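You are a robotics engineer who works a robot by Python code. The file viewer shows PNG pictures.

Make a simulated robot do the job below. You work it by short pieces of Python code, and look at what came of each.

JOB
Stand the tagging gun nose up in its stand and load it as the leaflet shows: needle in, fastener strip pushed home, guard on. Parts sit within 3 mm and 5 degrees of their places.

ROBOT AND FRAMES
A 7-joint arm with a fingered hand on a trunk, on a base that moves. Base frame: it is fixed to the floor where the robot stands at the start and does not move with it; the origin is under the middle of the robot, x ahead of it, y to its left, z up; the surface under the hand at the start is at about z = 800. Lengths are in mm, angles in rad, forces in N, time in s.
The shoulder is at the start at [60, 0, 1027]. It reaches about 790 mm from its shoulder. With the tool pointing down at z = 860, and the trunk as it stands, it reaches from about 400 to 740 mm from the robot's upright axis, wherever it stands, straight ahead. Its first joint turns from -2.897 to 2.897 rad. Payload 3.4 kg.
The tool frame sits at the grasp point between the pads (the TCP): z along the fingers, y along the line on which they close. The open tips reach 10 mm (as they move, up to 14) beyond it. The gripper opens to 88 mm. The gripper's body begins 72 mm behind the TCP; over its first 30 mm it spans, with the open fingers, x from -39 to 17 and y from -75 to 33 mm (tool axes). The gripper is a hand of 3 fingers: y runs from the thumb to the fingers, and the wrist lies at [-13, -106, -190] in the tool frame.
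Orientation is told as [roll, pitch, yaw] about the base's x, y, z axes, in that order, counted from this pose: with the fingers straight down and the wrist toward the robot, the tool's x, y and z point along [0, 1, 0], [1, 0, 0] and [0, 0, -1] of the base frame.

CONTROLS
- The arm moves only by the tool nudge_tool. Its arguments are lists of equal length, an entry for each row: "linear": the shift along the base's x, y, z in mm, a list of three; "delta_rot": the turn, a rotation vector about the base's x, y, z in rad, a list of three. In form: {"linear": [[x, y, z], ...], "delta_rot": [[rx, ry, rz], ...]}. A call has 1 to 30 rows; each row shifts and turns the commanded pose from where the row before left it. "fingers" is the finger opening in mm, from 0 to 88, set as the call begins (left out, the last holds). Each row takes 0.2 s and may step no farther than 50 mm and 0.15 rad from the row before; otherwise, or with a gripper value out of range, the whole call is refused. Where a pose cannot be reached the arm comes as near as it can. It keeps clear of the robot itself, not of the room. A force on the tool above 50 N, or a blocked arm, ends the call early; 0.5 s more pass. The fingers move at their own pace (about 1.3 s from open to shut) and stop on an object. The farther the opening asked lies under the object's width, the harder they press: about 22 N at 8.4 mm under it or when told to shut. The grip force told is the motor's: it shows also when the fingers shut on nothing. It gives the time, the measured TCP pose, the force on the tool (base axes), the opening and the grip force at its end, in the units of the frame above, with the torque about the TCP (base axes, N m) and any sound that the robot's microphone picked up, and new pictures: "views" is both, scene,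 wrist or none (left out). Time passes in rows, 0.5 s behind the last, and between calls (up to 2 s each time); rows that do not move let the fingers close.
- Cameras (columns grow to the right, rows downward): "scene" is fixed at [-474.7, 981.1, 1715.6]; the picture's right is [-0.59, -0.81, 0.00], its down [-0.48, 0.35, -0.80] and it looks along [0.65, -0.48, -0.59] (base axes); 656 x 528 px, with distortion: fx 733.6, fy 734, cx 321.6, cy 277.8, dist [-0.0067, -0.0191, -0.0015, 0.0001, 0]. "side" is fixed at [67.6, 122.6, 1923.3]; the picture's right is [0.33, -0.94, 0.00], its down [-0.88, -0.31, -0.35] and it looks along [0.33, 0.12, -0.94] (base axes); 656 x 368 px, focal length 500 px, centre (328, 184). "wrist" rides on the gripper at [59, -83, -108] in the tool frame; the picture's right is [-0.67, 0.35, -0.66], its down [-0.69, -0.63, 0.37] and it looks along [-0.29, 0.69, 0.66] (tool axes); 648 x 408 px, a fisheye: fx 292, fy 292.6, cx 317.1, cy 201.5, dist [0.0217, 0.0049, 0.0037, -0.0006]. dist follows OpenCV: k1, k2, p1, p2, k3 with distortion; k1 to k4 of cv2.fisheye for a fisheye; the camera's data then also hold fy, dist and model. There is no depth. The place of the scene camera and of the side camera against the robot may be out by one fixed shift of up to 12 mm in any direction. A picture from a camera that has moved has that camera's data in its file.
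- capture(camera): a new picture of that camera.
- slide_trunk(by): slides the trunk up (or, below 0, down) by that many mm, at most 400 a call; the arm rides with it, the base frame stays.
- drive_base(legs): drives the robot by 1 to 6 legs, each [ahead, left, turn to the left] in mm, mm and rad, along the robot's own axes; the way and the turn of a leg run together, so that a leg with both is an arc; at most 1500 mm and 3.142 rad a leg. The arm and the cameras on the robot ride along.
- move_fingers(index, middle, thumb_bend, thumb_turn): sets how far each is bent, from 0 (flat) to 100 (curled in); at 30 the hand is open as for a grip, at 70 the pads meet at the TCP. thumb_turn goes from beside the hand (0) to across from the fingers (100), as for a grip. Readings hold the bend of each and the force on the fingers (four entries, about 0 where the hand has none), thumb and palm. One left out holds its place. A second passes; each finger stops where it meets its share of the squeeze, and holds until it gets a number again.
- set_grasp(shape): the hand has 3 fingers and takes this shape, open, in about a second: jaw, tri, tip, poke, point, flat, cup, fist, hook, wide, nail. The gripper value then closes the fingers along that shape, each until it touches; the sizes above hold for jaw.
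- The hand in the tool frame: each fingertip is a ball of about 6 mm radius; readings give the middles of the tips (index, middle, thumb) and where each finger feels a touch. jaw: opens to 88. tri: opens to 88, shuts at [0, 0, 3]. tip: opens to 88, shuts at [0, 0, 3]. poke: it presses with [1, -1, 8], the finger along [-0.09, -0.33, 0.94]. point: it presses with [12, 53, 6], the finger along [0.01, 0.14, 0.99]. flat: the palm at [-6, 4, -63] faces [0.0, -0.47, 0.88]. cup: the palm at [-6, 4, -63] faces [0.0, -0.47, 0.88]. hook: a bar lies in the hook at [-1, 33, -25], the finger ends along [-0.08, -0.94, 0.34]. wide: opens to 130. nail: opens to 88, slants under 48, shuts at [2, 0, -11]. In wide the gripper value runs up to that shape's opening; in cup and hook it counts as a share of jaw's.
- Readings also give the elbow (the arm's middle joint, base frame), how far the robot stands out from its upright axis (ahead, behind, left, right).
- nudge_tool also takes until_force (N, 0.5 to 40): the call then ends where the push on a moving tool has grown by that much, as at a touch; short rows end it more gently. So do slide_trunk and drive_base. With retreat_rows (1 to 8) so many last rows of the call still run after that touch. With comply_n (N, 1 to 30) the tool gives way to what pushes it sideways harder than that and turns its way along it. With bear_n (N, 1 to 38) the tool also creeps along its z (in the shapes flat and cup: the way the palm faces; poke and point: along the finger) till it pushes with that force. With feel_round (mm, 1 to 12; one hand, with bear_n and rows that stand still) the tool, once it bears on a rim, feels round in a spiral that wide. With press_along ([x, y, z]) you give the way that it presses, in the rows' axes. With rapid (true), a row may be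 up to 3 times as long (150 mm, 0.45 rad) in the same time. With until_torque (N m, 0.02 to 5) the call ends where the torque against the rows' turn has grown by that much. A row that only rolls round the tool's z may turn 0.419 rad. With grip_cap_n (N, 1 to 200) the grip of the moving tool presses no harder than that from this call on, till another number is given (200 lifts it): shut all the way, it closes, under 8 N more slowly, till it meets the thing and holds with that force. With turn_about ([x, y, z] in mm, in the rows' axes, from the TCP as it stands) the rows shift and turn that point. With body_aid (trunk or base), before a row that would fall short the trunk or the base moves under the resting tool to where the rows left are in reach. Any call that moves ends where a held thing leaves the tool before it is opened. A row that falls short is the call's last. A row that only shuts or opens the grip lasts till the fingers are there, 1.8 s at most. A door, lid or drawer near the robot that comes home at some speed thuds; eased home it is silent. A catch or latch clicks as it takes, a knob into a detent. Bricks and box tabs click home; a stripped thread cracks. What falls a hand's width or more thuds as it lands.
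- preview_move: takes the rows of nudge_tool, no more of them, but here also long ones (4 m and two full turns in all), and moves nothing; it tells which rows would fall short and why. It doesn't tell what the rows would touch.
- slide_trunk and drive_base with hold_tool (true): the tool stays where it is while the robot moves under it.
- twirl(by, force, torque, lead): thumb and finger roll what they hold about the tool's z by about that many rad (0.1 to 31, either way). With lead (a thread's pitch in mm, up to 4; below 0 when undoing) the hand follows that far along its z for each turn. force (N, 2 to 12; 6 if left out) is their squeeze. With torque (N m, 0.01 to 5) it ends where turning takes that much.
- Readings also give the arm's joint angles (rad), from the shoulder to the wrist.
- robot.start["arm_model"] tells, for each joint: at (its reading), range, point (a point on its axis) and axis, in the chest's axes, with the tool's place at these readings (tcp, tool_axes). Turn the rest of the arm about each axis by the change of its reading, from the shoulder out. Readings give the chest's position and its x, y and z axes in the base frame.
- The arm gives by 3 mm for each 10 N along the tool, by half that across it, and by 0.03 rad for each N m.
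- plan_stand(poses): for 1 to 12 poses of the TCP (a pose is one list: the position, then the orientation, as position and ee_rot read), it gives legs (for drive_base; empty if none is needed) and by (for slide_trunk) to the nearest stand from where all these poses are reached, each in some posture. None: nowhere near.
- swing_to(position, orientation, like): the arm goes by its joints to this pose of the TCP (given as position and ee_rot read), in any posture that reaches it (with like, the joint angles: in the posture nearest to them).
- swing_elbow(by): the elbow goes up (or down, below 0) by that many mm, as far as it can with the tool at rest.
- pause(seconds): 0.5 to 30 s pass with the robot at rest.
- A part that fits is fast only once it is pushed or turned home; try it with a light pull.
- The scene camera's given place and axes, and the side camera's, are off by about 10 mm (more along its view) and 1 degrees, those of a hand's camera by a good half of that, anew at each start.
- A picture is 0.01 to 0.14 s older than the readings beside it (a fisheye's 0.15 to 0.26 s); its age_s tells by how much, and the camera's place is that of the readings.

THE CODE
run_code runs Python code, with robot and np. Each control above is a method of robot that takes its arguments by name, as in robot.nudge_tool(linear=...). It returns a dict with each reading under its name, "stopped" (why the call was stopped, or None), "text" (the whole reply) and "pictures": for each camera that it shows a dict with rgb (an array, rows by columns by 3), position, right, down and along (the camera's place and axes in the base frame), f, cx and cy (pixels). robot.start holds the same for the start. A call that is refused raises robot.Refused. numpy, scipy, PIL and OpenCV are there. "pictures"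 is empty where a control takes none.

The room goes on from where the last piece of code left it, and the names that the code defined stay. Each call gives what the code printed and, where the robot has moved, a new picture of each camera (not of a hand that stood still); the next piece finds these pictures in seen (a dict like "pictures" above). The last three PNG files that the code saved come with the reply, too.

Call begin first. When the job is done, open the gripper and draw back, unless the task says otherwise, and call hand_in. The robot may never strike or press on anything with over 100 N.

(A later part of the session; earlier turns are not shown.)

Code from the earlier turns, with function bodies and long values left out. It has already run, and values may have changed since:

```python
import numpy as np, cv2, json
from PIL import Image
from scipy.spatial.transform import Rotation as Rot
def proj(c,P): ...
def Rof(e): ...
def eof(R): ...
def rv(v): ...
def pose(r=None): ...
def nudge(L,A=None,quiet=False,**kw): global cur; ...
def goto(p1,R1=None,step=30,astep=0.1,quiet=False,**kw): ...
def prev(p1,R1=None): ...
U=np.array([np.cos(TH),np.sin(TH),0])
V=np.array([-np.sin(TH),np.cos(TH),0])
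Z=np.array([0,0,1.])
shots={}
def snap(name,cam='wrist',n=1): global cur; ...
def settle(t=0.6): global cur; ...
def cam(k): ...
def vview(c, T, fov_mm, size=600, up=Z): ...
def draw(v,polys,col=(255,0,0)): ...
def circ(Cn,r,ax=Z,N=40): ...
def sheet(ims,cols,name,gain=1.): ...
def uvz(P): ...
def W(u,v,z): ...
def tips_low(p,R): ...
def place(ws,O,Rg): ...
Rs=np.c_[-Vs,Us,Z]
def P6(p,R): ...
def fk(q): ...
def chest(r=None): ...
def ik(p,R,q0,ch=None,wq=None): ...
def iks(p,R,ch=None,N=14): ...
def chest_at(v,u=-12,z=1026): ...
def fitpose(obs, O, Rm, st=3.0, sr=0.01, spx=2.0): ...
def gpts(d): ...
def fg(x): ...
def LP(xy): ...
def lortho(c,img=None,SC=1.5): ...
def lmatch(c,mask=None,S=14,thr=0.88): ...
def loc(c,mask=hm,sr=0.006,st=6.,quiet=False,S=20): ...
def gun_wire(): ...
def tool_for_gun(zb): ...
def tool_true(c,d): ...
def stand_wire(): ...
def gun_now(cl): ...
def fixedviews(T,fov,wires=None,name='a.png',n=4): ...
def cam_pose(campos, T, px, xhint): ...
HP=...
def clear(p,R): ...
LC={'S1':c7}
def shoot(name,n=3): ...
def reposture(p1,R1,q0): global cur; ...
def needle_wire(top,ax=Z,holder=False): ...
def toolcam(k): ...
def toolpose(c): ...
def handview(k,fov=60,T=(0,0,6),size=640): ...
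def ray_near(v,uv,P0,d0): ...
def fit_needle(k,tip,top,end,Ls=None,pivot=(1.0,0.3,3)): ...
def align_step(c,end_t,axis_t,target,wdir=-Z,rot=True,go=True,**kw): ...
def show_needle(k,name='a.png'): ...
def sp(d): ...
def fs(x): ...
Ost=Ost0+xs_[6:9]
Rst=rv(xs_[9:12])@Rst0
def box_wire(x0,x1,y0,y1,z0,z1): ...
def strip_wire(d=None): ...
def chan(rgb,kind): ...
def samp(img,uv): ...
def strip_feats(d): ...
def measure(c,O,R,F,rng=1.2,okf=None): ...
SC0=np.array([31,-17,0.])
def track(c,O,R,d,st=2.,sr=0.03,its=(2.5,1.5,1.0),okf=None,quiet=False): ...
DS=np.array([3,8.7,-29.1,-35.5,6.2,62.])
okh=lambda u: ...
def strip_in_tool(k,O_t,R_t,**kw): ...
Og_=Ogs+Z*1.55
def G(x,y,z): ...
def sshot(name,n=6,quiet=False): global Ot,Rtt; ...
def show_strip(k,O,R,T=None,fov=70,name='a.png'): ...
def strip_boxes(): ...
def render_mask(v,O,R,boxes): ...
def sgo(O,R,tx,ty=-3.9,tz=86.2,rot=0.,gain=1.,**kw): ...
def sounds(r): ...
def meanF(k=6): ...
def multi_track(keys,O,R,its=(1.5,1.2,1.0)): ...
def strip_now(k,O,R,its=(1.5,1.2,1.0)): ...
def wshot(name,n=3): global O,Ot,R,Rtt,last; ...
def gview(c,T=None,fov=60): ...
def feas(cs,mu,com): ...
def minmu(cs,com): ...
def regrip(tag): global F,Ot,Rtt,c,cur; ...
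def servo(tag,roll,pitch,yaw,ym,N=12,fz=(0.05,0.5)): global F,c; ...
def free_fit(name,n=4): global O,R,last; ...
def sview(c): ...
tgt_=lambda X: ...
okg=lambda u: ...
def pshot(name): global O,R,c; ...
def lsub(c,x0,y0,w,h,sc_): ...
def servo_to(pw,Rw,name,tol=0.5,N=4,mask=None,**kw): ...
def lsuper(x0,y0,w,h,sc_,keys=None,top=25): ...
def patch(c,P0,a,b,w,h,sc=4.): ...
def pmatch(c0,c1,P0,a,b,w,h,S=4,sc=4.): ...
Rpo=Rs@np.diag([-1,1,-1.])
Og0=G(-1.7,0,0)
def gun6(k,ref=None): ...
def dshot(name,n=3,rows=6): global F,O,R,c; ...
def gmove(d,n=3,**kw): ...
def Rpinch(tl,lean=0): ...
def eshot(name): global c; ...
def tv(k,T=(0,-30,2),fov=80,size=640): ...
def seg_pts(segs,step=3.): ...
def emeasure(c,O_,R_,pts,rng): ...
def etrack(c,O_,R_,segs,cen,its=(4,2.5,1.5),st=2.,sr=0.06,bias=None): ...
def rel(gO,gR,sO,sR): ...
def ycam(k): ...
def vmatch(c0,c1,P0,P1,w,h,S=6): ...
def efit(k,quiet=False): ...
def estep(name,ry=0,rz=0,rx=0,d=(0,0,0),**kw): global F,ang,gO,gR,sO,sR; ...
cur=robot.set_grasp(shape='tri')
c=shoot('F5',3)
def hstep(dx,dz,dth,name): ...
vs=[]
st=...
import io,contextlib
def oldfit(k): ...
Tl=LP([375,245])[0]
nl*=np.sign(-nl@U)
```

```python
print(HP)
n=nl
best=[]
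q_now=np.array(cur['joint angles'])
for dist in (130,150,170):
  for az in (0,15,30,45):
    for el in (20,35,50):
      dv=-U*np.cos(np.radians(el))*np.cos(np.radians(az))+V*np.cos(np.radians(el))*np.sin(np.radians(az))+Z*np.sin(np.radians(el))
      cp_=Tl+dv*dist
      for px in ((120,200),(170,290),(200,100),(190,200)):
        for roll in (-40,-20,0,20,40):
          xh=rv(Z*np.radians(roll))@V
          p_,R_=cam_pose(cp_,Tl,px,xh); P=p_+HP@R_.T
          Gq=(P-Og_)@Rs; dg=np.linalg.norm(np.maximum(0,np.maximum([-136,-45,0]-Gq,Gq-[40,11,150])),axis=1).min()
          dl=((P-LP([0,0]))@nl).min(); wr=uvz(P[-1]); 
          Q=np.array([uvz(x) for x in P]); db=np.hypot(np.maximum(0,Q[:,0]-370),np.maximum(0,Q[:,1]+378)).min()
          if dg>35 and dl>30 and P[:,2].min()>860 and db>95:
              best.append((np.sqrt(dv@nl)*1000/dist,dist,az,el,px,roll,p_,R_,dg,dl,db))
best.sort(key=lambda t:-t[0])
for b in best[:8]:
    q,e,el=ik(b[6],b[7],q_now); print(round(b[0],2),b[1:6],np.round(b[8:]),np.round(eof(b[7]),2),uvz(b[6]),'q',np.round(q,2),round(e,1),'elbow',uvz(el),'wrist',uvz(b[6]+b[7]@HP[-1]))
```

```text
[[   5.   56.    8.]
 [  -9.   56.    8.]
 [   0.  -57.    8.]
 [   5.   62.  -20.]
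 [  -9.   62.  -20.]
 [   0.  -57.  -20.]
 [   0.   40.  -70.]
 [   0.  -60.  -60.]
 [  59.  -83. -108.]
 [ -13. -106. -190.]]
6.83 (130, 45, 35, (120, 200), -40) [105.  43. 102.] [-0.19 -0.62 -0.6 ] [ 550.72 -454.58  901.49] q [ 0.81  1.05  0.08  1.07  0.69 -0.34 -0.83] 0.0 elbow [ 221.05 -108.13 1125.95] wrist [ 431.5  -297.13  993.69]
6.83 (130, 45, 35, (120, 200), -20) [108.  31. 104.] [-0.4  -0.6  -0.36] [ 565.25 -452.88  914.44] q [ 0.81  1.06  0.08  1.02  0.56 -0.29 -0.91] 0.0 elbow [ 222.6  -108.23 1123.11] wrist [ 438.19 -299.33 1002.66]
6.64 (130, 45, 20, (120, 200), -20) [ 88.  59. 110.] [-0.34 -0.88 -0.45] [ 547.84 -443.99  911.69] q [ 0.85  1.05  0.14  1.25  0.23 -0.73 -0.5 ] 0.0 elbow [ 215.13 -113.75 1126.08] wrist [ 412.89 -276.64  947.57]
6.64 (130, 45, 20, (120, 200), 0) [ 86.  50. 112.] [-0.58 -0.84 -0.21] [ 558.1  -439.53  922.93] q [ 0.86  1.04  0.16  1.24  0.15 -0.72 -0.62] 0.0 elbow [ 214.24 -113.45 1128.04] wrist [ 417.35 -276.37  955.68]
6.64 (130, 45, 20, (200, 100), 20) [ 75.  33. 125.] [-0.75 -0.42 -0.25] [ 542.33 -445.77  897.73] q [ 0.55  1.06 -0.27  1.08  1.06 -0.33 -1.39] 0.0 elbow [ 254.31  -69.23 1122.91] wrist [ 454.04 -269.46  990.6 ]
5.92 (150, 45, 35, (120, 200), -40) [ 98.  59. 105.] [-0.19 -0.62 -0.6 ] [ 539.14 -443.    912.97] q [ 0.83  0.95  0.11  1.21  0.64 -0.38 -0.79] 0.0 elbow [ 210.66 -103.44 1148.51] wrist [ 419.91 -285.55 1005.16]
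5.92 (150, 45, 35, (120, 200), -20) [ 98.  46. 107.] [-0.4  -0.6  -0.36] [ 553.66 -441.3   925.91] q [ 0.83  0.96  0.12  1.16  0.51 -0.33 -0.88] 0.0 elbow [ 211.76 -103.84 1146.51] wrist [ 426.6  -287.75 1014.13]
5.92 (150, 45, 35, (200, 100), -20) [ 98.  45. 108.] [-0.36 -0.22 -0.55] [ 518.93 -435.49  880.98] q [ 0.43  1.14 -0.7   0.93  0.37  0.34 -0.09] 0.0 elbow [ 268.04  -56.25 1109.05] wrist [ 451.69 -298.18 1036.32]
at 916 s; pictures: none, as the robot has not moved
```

```python
b=best[3]; pL,RL=b[6],b[7]
gmove([15,0,0],2); p,_=pose(); goto(np.array([p[0],p[1],1000.]),step=20,quiet=True); nudge([[0,0,0]]*2,fingers=20,quiet=True)
p0,Ra=pose(); w_=Rot.from_matrix(RL@Ra.T).as_rotvec(); p1=pL-U*15+Z*70+V*15
for f_ in np.linspace(0,1,6):
    pp_=p0+(p1-p0)*f_; R_=rv(w_*f_)@Ra; P=pp_+HP@R_.T; Q=np.array([uvz(x) for x in P])
    print(round(f_,1),clear(pp_,R_),'bookcase %.0f'%np.hypot(np.maximum(0,Q[:,0]-370),np.maximum(0,Q[:,1]+378)).min())
prev(p1,RL)
```

```text
0.0 gun 101 leaflet 110 zmin 993 wrist [ 386.55 -245.45 1190.93] bookcase 134
0.2 gun 126 leaflet 104 zmin 983 wrist [ 373.04 -243.03 1171.51] bookcase 135
0.4 gun 149 leaflet 100 zmin 973 wrist [ 367.26 -241.43 1143.72] bookcase 120
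0.6 gun 127 leaflet 98 zmin 963 wrist [ 370.05 -242.71 1108.94] bookcase 111
0.8 gun 117 leaflet 97 zmin 954 wrist [ 381.78 -248.8  1068.92] bookcase 108
1.0 gun 130 leaflet 98 zmin 946 wrist [ 402.35 -261.37 1025.68] bookcase 116
every row is in reach
fingertips at the last pose, as now bent (base frame): [[635.0, -302.0, 1000.0], [627.0, -312.0, 1005.0], [610.0, -302.0, 980.0]]
at 920 s; pictures: scene, wrist, side
```

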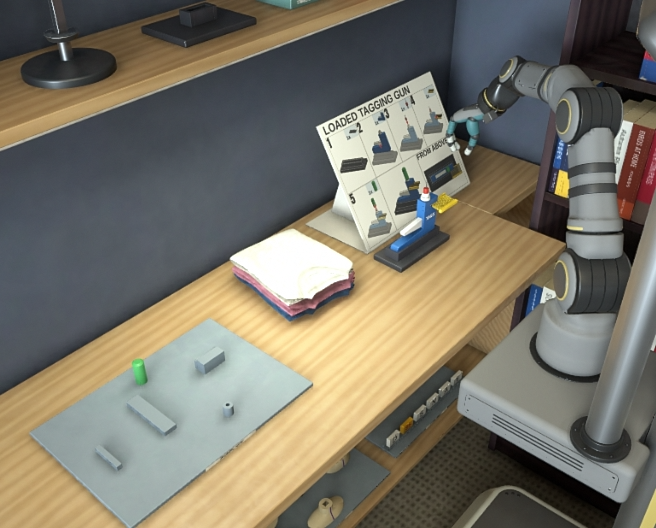

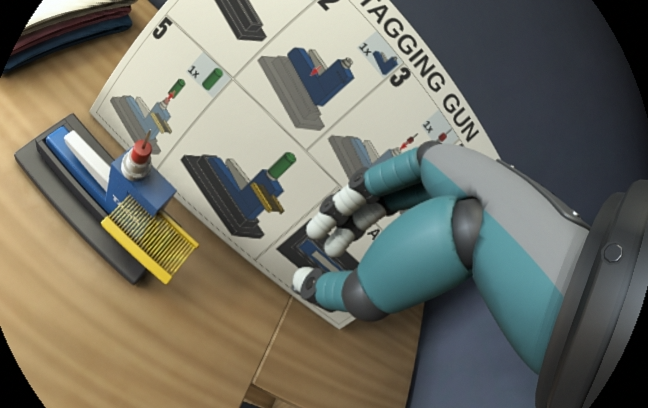

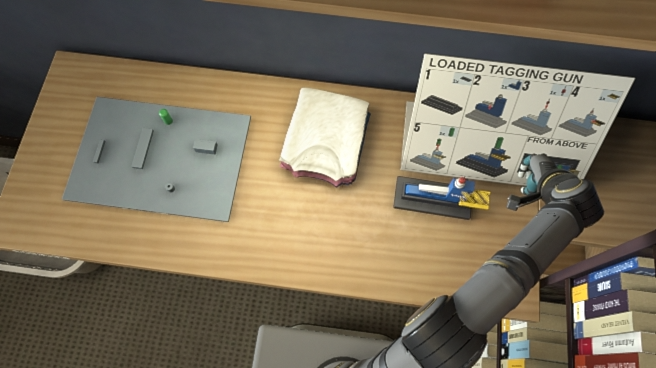

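```python
r=goto(p1,RL,step=15,astep=0.05,until_force=6); print(r['joint angles'],uvz(np.array(r['elbow'])),r['stands out'])
assert not r['stopped']
r=goto(pL+Z*10,RL,step=10,until_force=4); print(r['joint angles'],uvz(np.array(r['elbow'])),r['stands out'])
assert not r['stopped']
for i,d in enumerate([(0,0,0),(0,3.3,1.7),(-2.1,2.2,2.9),(1.2,1.4,-3.1)]):
    if i: nudge([W(*d)-W(0,0,0)],quiet=True)
    shoot('LZ%d'%i,4)
Image.fromarray(lsub(LC['LZ0'],335,205,85,75,14)).save('a.png')
```

```text
t 928.4 p [618.2, -302.4, 992.3] e [-0.572, -0.835, -0.213] F [-0.4, -0.5, 0.2] M [-0.02, -0.02, -0.01] w 19.5 g 0.0 stop None
[1.363, 1.049, 0.955, 1.417, 0.14, -0.726, -1.267] [ 128.13 -157.19 1139.  ] [575.0, 257.0, 278.0, 514.0]
t 931.4 p [637.1, -313.6, 934.4] e [-0.572, -0.835, -0.212] F [0.1, 0.2, 1.3] M [-0.02, 0.03, -0.01] w 19.5 g 0.0 stop None
[1.283, 1.243, 0.916, 1.243, -0.003, -0.723, -1.22] [ 153.11 -165.71 1089.3 ] [591.0, 257.0, 278.0, 530.0]
loc n 17 med px 0.06 rot mrad [-3.15  0.08 -0.49] shift [ 0.2  -0.66 -1.68] sd [0.14 0.2  0.12]
loc n 18 med px 0.06 rot mrad [-1.31 -4.56 -0.05] shift [-0.86 -0.03 -0.42] sd [0.12 0.19 0.12]
loc n 19 med px 0.07 rot mrad [-2.48 -1.54 -1.76] shift [-0.96 -0.07 -1.54] sd [0.13 0.2  0.12]
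loc n 19 med px 0.05 rot mrad [-2.69 -1.47 -1.88] shift [ 0.58 -0.22 -0.48] sd [0.13 0.19 0.13]
at 936 s; pictures: scene, wrist, side, a.png
```

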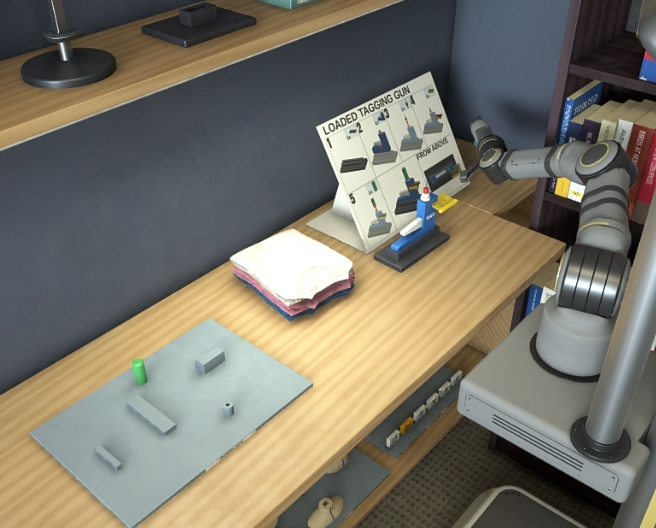

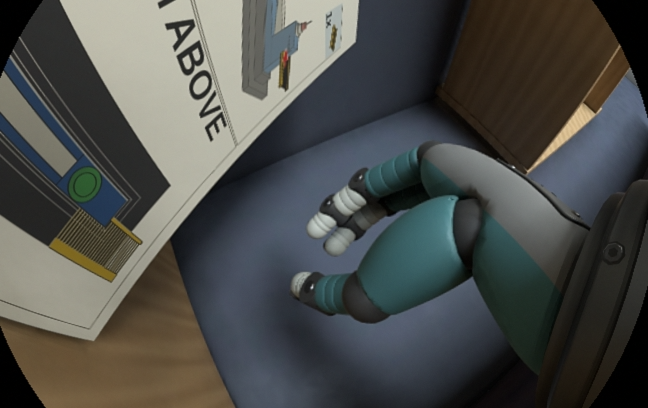

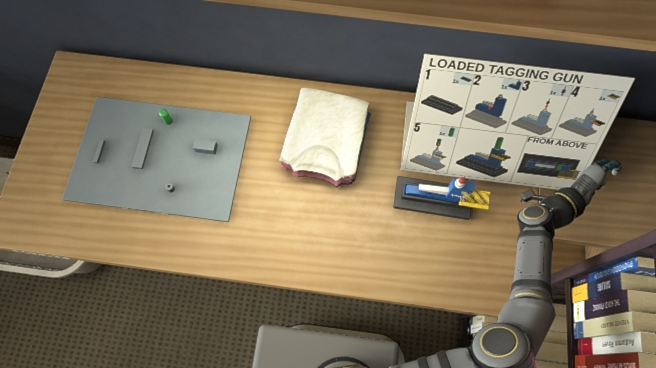

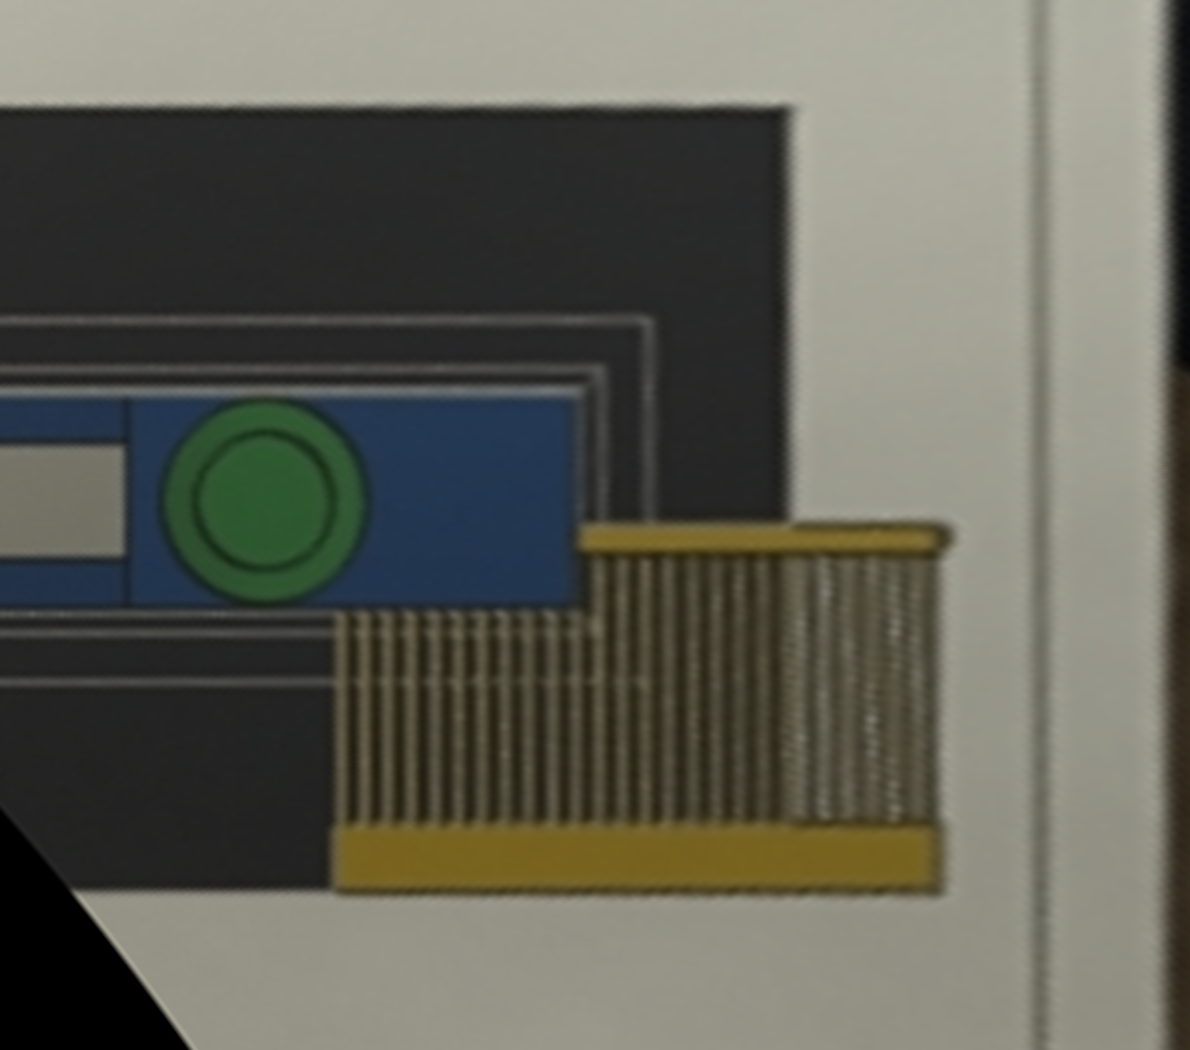

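```python
im=np.mean([lsub(LC['LZ%d'%i],352,228,56,46,24).astype(float) for i in range(4)],0)
Image.fromarray((255*(im/255)**0.65).astype(np.uint8)).save('a.png')
vs=[]
for k in ('T1','T5','T6','T3'):
    cc=cam(k)
    for X in (0,62): vs.append(vview(cc,Ost+Rst@np.array([X,-3,0]),26,400))
sheet(vs,4,'b.png',1.0)
vs=[]
for k in ('U1','U2','U3'):
    cc=LC[k]; pt,Rt=toolpose(cc); O_=pt+Rs@np.array([-47,16,-2.5])
    for X in (0,62): vs.append(vview(cc,O_+Rs@np.array([X,-3,0]),26,400))
vs.append(vview(LC['F11'],G(35,-6,86),26,400)); vs.append(vview(LC['E1'],G(35,-6,86),26,400))
sheet(vs,4,'c.png',1.0)
```

```text
at 936 s; pictures: a.png, b.png, c.png
```

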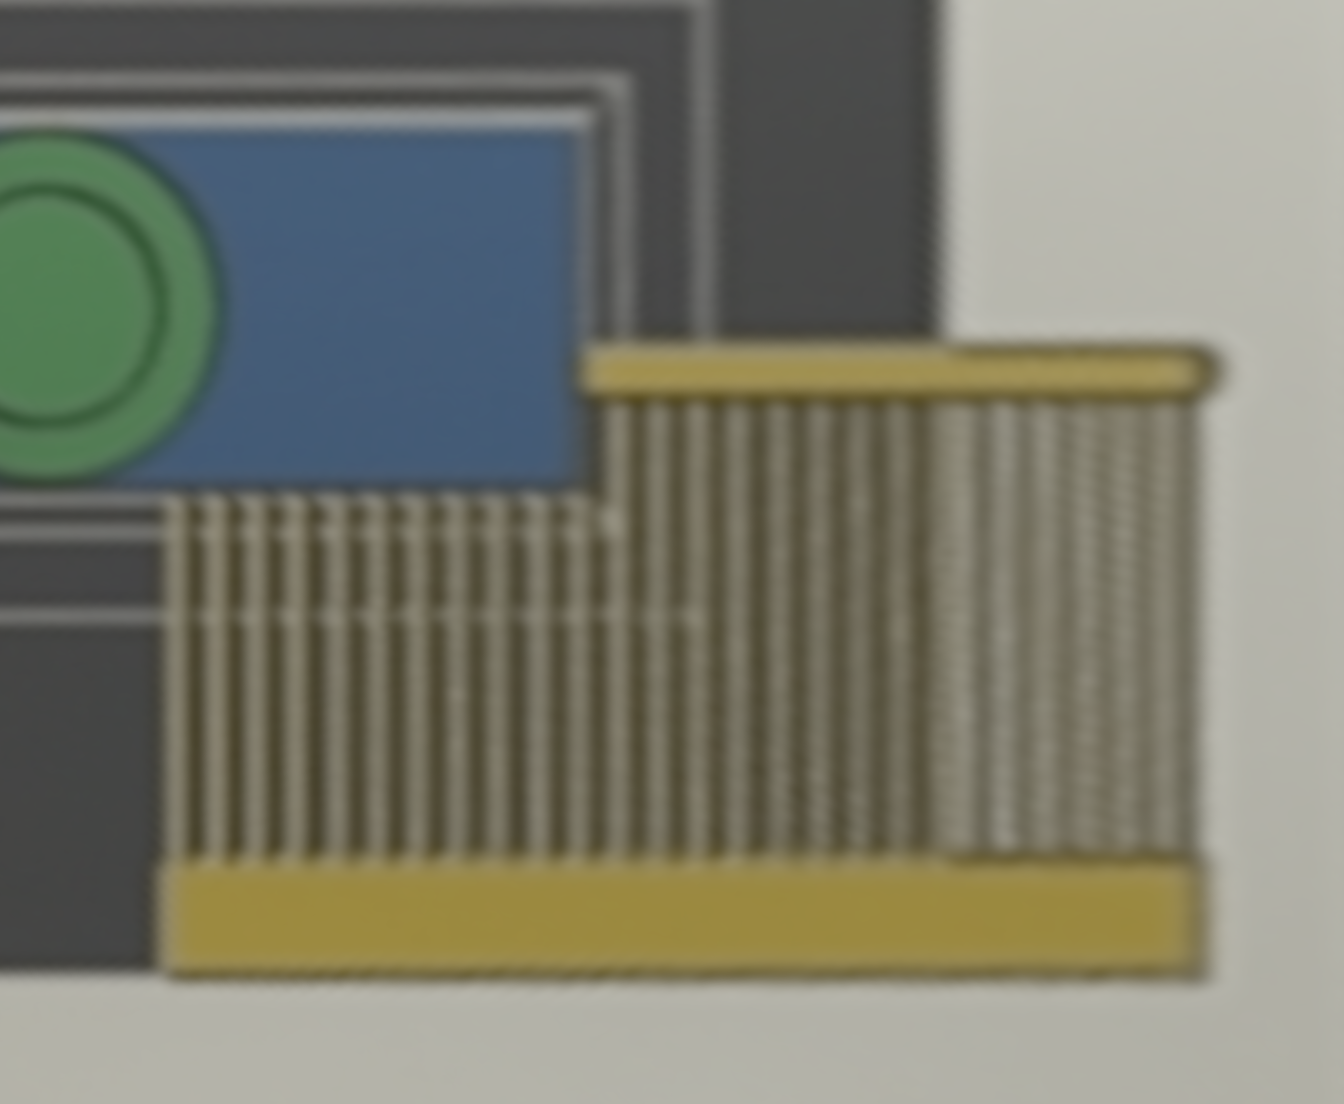

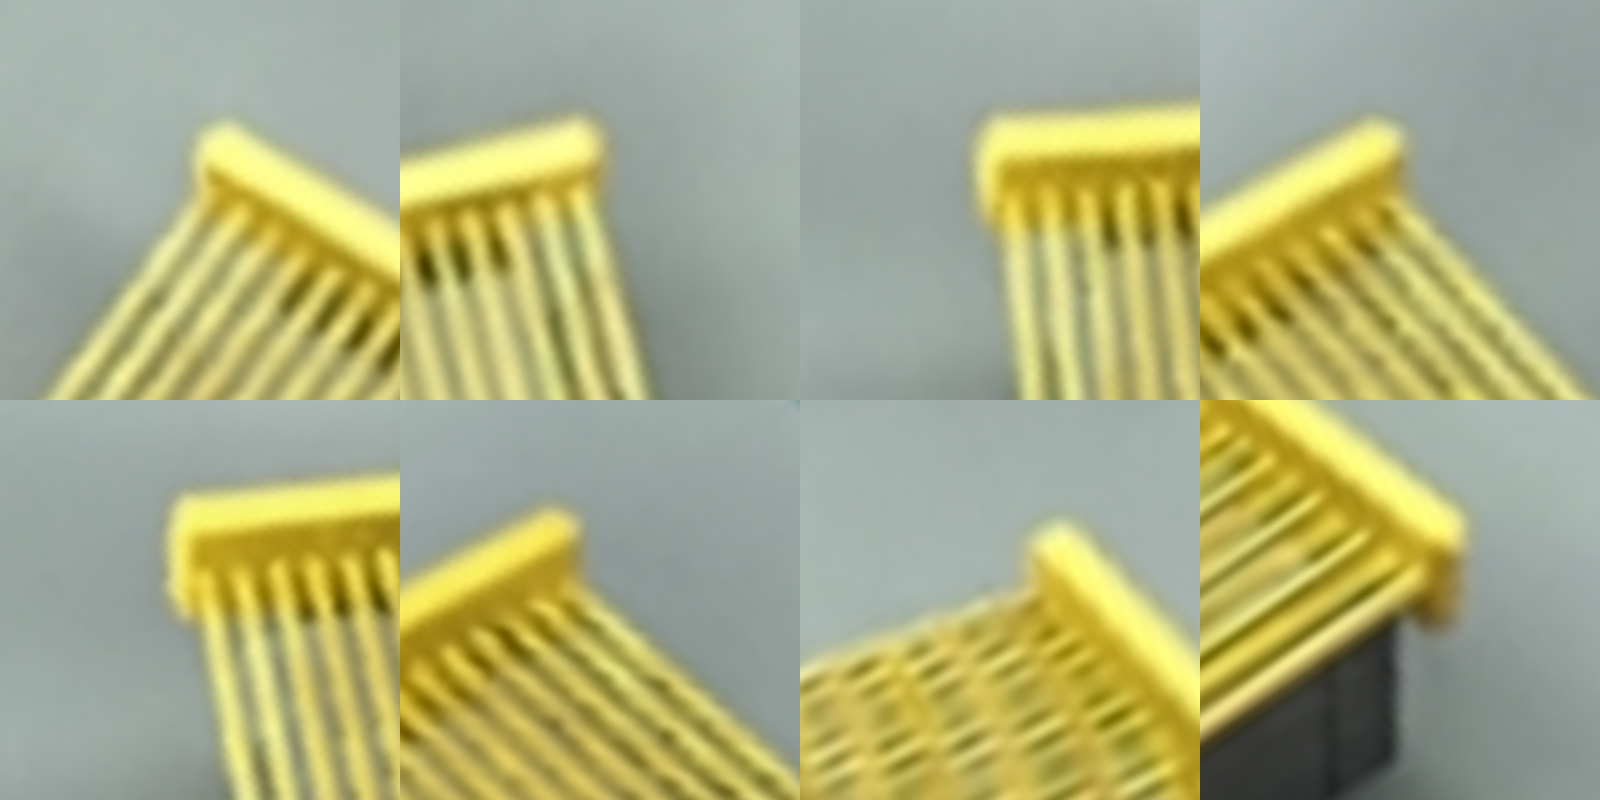

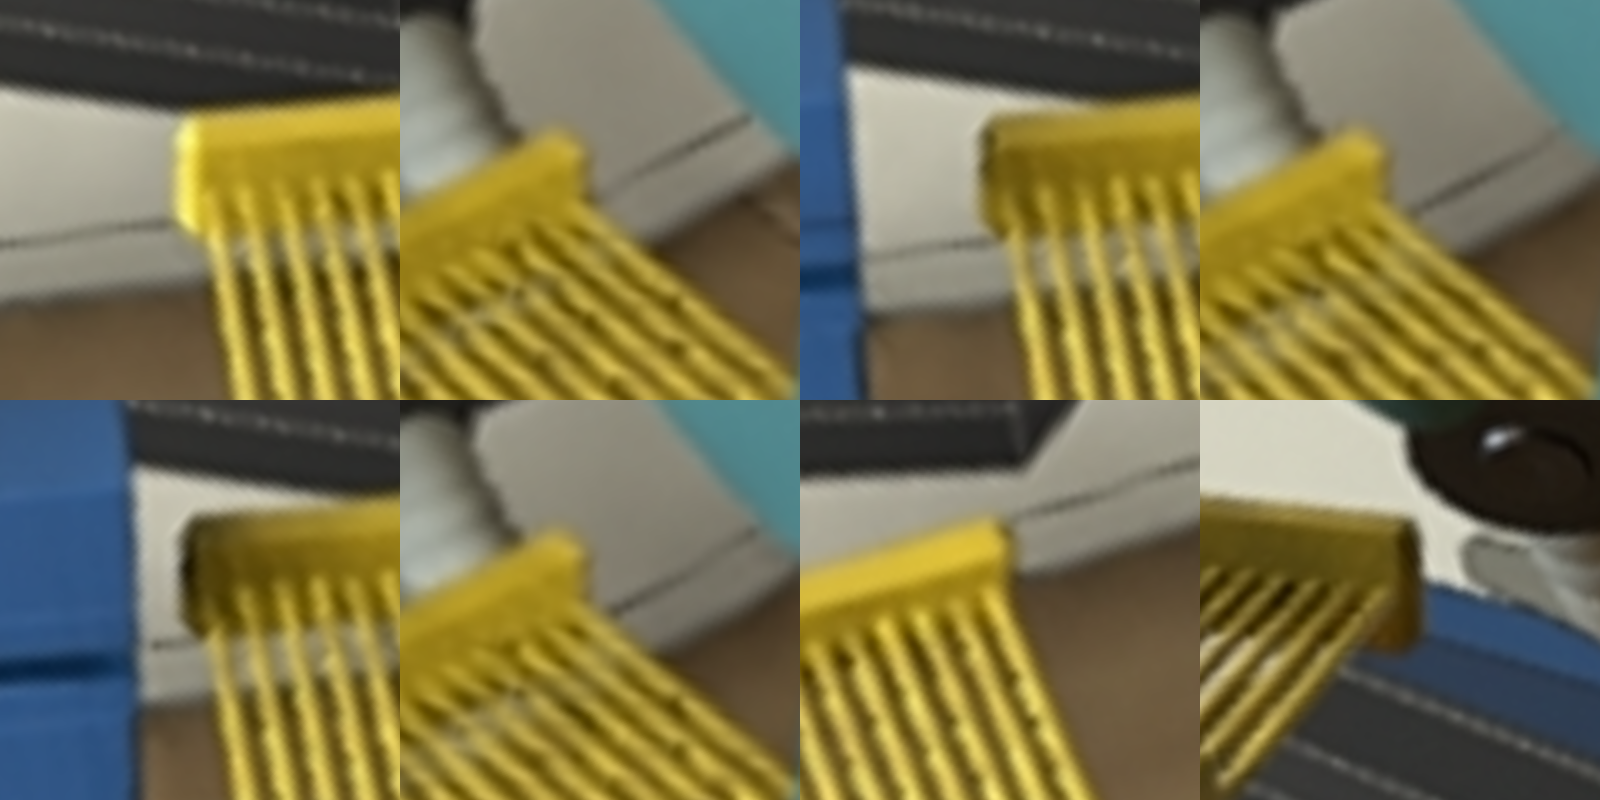

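```python
r=goto(p1,RL,step=12,until_force=6,quiet=True); assert not r['stopped']
p2=G(30,-60,230); p0,Ra=pose(); w_=Rot.from_matrix(Rpo@Ra.T).as_rotvec()
for f_ in (0.33,0.66,1.0):
    r=goto(p0+(p2-p0)*f_,rv(w_*f_)@Ra,step=20,astep=0.06,quiet=True); print(r['stopped'],r['joint angles'],uvz(np.array(r['elbow'])),r['stands out']); assert not r['stopped']
def Rpinch2(tl):
    s_,c_=np.sin(np.radians(tl)),np.cos(np.radians(tl))
    return Rs@np.array([[0,c_,s_],[1,0,0],[0,s_,-c_]]).T
Rp2=Rpinch2(42); pp2=G(-6,-4,86.3)-Rp2@np.array([0,0,2.5])
iks(pp2,Rp2)
cur=robot.set_grasp(shape='tip'); print(cur['fingertips'],cur['bend'])
r=nudge([[0,0,0]]*3,fingers=88); print(r['fingertips'],r['bend']); snap('tip88',n=2)
r=nudge([[0,0,0]]*3,fingers=78); print(r['fingertips'],r['bend']); snap('tip78',n=2)
cur=robot.move_fingers(index=20,thumb_bend=10); print(cur['fingertips'],cur['bend']); snap('tipw',n=2)
sheet([shots[k] for k in ('tip88','tip78','tipw')],2,'a.png')
```

```text
None [1.494, 0.651, 0.935, 1.679, 0.565, -0.29, -1.388] [  92.19 -104.99 1221.6 ] [547.0, 257.0, 278.0, 441.0]
None [0.997, 0.25, 0.246, 1.724, 0.674, 0.361, -1.154] [ 109.02   -8.79 1269.3 ] [522.0, 257.0, 278.0, 359.0]
None [0.93, 0.19, 0.199, 1.635, 0.489, 0.862, -0.942] [ 104.16    4.08 1277.  ] [499.0, 257.0, 278.0, 320.0]
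[-0.42  0.48 -0.84  2.16  0.94 -0.22  0.66] margin 0.41 elbow [ 188.17   99.77 1246.32]
[ 0.18  0.34 -0.18  2.16  1.13 -0.43  0.28] margin 0.41 elbow [ 166.19   38.06 1259.77]
[-0.49  0.52 -0.91  2.16 -2.3   0.19 -2.35] margin 0.41 elbow [ 192.1   110.66 1241.77]
[ 0.59  0.35  0.26  2.16  1.14 -0.54  0.17] margin 0.41 elbow [ 155.04    6.21 1259.26]
[-0.61  0.61 -1.06  2.16  0.4  -0.13  1.3 ] margin 0.41 elbow [ 200.85  134.73 1229.  ]
[ 2.48 -0.67  2.02  2.16 -0.02 -0.12  1.77] margin 0.38 elbow [ 205.76  148.17 1220.  ]
[[1.2, 48.1, 2.2], [-7.2, -3.3, -37.7], [1.6, -48.2, 1.9]] [31.0, 92.0, 34.0, 97.0]
t 945.5 p [473.8, -95.0, 1042.0] e [-0.001, -0.003, 0.181] F [-0.1, 0.7, 0.5] M [0.0, -0.03, 0.02] w 82.5 g 0.0 stop None
[[-0.1, 48.8, 2.2], [-7.0, -3.1, -38.9], [-0.3, -50.9, 0.8]] [30.0, 93.0, 34.0, 97.0]
t 946.5 p [473.8, -95.0, 1042.0] e [-0.001, -0.003, 0.181] F [0.5, 0.0, -0.2] M [0.02, 0.03, -0.02] w 74.9 g 0.1 stop None
[[1.2, 44.8, 3.5], [-7.0, -3.1, -38.9], [-0.1, -44.9, 1.9]] [35.0, 93.0, 36.0, 98.0]
[[6.2, 55.2, -0.2], [-7.0, -3.1, -38.9], [-1.6, -62.3, -4.0]] [25.0, 93.0, 13.0, 98.0]
at 948 s; pictures: scene, wrist, side, a.png
```

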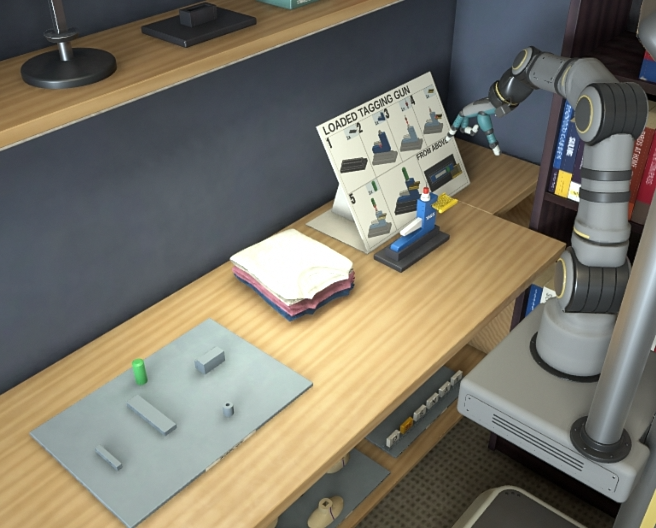

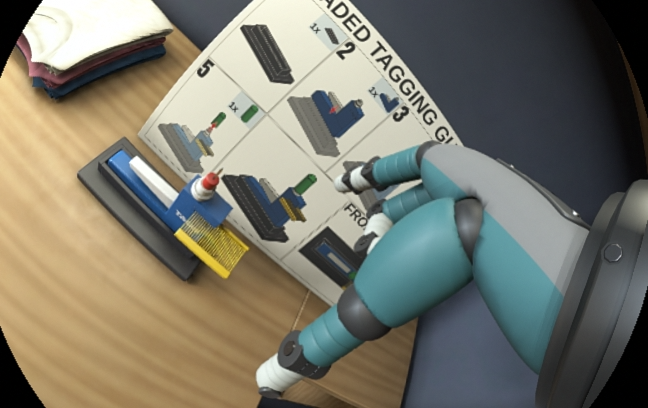

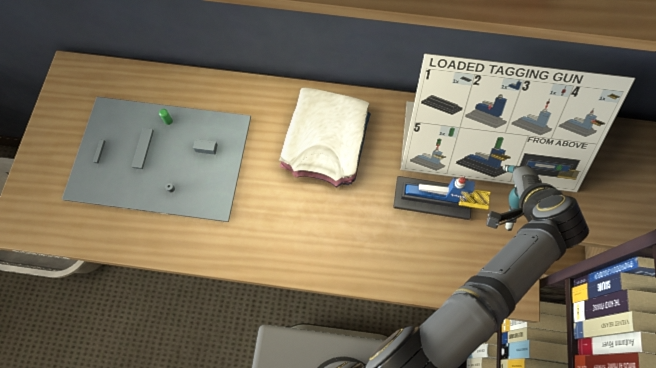

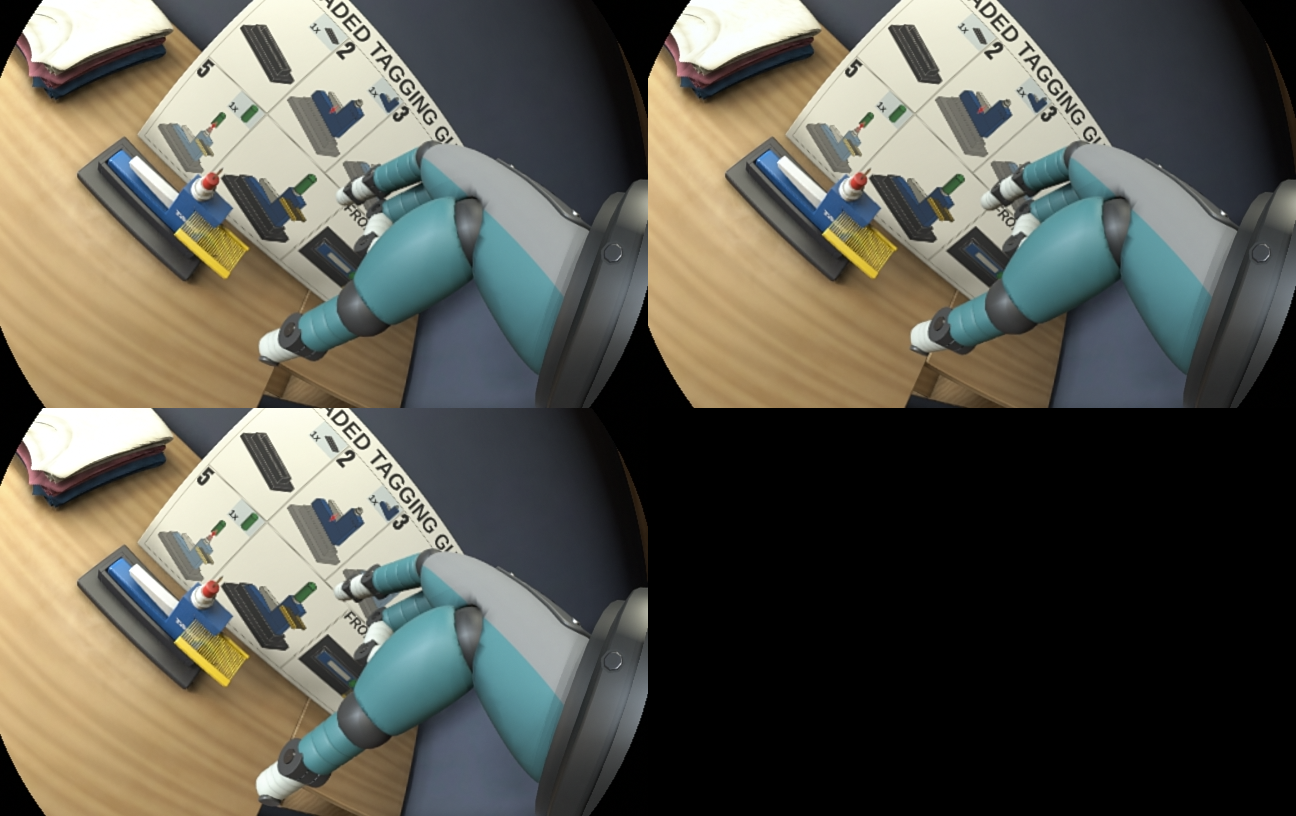

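```python
cur=robot.set_grasp(shape='tip'); nudge([[0,0,0]]*2,fingers=88,quiet=True); cur=robot.move_fingers(thumb_bend=12); settle(); print(cur['fingertips'],cur['bend'])
Oq,Rq_,_,_=gun6('F11')
with contextlib.redirect_stdout(io.StringIO()): Oe,Re=strip_now('F11',Oq+Rq_@np.array([-24.5,-3.6,87]),Rq_@rv(np.radians([7.5,.5,.5])))
Rp=Rpinch2(30); tipR=Oe+Re@np.array([63,0,0]); print(Rs.T@(tipR-Og_))
pp=tipR-Rp@np.array([0.0,38.5,2.6])
pq=pp-Rp[:,2]*100+Z*20; p0,Ra=pose(); w_=Rot.from_matrix(Rp@Ra.T).as_rotvec(); prev(pq,Rp)
for f_ in (0.33,0.66,1.0):
    r=goto(p0+(pq-p0)*f_,rv(w_*f_)@Ra,step=20,astep=0.06,quiet=True); print(r['stopped'],r['joint angles'],uvz(np.array(r['elbow'])),r['stands out'],r['fingertips']); assert not r['stopped']
r=goto(pp-Rp[:,2]*45,Rp,step=8,until_force=3); print(r['joint angles'])
hw=np.full((408,648),255,np.uint8)
cv2.fillPoly(hw,[np.array([(330,130),(450,130),(648,160),(648,408),(245,408),(245,335),(340,270),(330,215)],np.int32)],0)
settle(); snap('H10',n=3); c,_=loc(cam('H10'),mask=hw); LC['H10']=c; pt,Rt=toolpose(c); print(Rt.T@(tipR-pt))
v=vview(c,G(-5,-10,92),150,800); draw(v,place(strip_wire(),Oe,Re)); sheet([v],1,'a.png',1.3)
```

```text
[[0.0, 49.5, 2.0], [-7.0, -3.1, -38.9], [-0.8, -62.5, -3.8]] [31.0, 93.0, 9.0, 97.0]
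[36.41 -3.65 86.25]
every row is in reach
fingertips at the last pose, as now bent (base frame): [[481.0, -112.0, 1005.0], [445.0, -66.0, 1037.0], [457.0, -3.0, 1010.0]]
None [0.862, 0.037, 0.168, 1.901, 0.459, 0.522, -0.417] [  83.31   38.6  1285.5 ] [504.0, 257.0, 278.0, 291.0] [[0.0, 49.5, 2.0], [-7.0, -3.1, -38.9], [-0.8, -62.5, -3.8]]
None [0.836, -0.042, 0.267, 2.063, -0.251, 0.316, 0.826] [  70.63   56.08 1286.8 ] [489.0, 257.0, 278.0, 292.0] [[0.0, 49.5, 2.0], [-7.0, -3.1, -38.9], [-0.8, -62.5, -3.8]]
None [0.829, -0.017, 0.442, 2.08, -0.883, 0.571, 2.046] [  75.79   57.76 1288.6 ] [468.0, 257.0, 278.0, 285.0] [[0.0, 49.5, 2.0], [-7.0, -3.1, -38.9], [-0.8, -62.5, -3.8]]
t 961.8 p [494.7, -57.6, 938.0] e [0.521, -0.002, -1.39] F [0.0, 0.4, -0.4] M [-0.02, -0.06, 0.01] w 96.2 g 0.0 stop None
[0.742, 0.206, 0.414, 2.1, -1.335, 0.559, 2.513]
loc n 70 med px 0.05 rot mrad [-1.38 -0.04 -0.45] shift [ 0.3  -0.99 -1.39] sd [0.12 0.08 0.13]
[ 5.06 37.38 48.1 ]
at 962 s; pictures: scene, wrist, side, a.png
```

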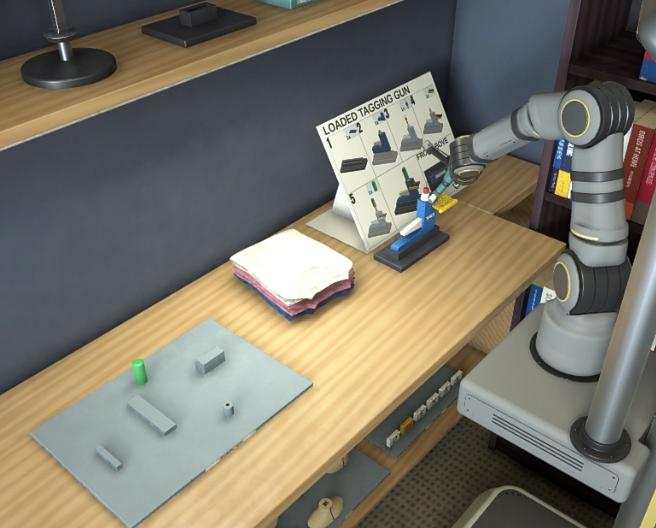

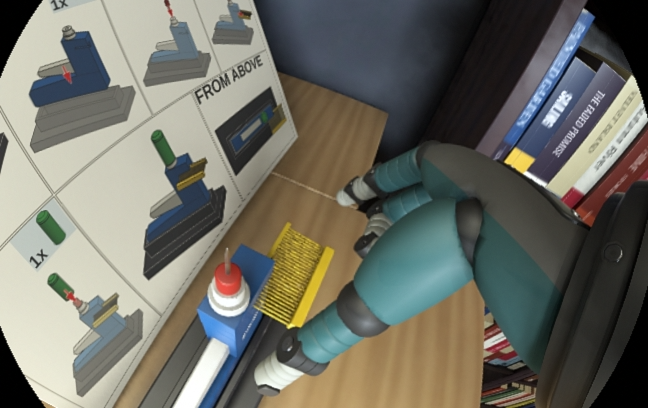

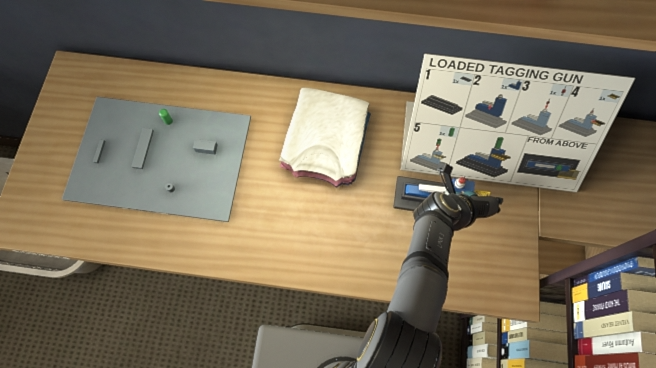

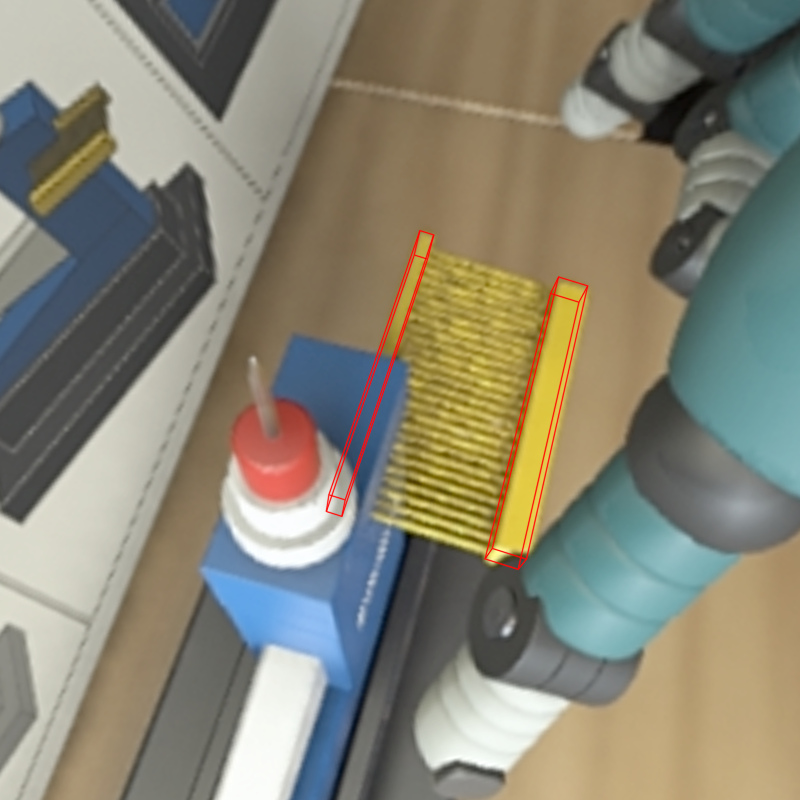

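```python
def eshot(name,n=3):
    global c,pt,Rt
    settle(); snap(name,n=n); c,_=loc(cam(name),mask=hw,quiet=True); LC[name]=c; pt,Rt=toolpose(c)
    print(name,'rail tip in tool',np.round(Rt.T@(tipR-pt),1),'F',cur['ft_force'],cur['finger forces'],cur['joint angles'][-1]); return pt,Rt
for back in (28,12,3,0):
    d=(tipR-Rt@np.array([0.0,37.5,2.6+back]))-pt; n_=max(3,int(np.linalg.norm(d)/3)); r=nudge([d/n_]*n_,until_force=2.5,quiet=True); eshot('H11')
    if r['stopped'] or max(cur['finger forces'])>0.6: break
v=vview(c,G(10,-10,92),110,800); v2=tv('H11',(0,42,2),36,800); draw(v2,[circ([0,48.7,2.2],6,np.array([-59,131,110.]))],(255,0,0)); sheet([v,v2],2,'a.png',1.3)
```

```text
H11 rail tip in tool [-0.2 38.2 31.1] F [-0.4, 0.8, -0.5] [0.0, 0.0, 0.1, 0.0, 0.1, 0.0] 2.569
H11 rail tip in tool [ 0.7 38.  15.3] F [0.6, -0.9, 0.4] [0.0, 0.0, 0.0, 0.0, 0.0, 0.1] 2.632
H11 rail tip in tool [-0.8 37.   4.7] F [-0.2, -0.4, -0.4] [0.0, 0.1, 0.0, 0.0, 0.1, 0.0] 2.662
H11 rail tip in tool [-0.4 37.3  3.6] F [-0.5, 0.6, 0.4] [0.0, 0.0, 0.0, 0.0, 0.1, 0.0] 2.665
at 970 s; pictures: scene, wrist, side, a.png
```

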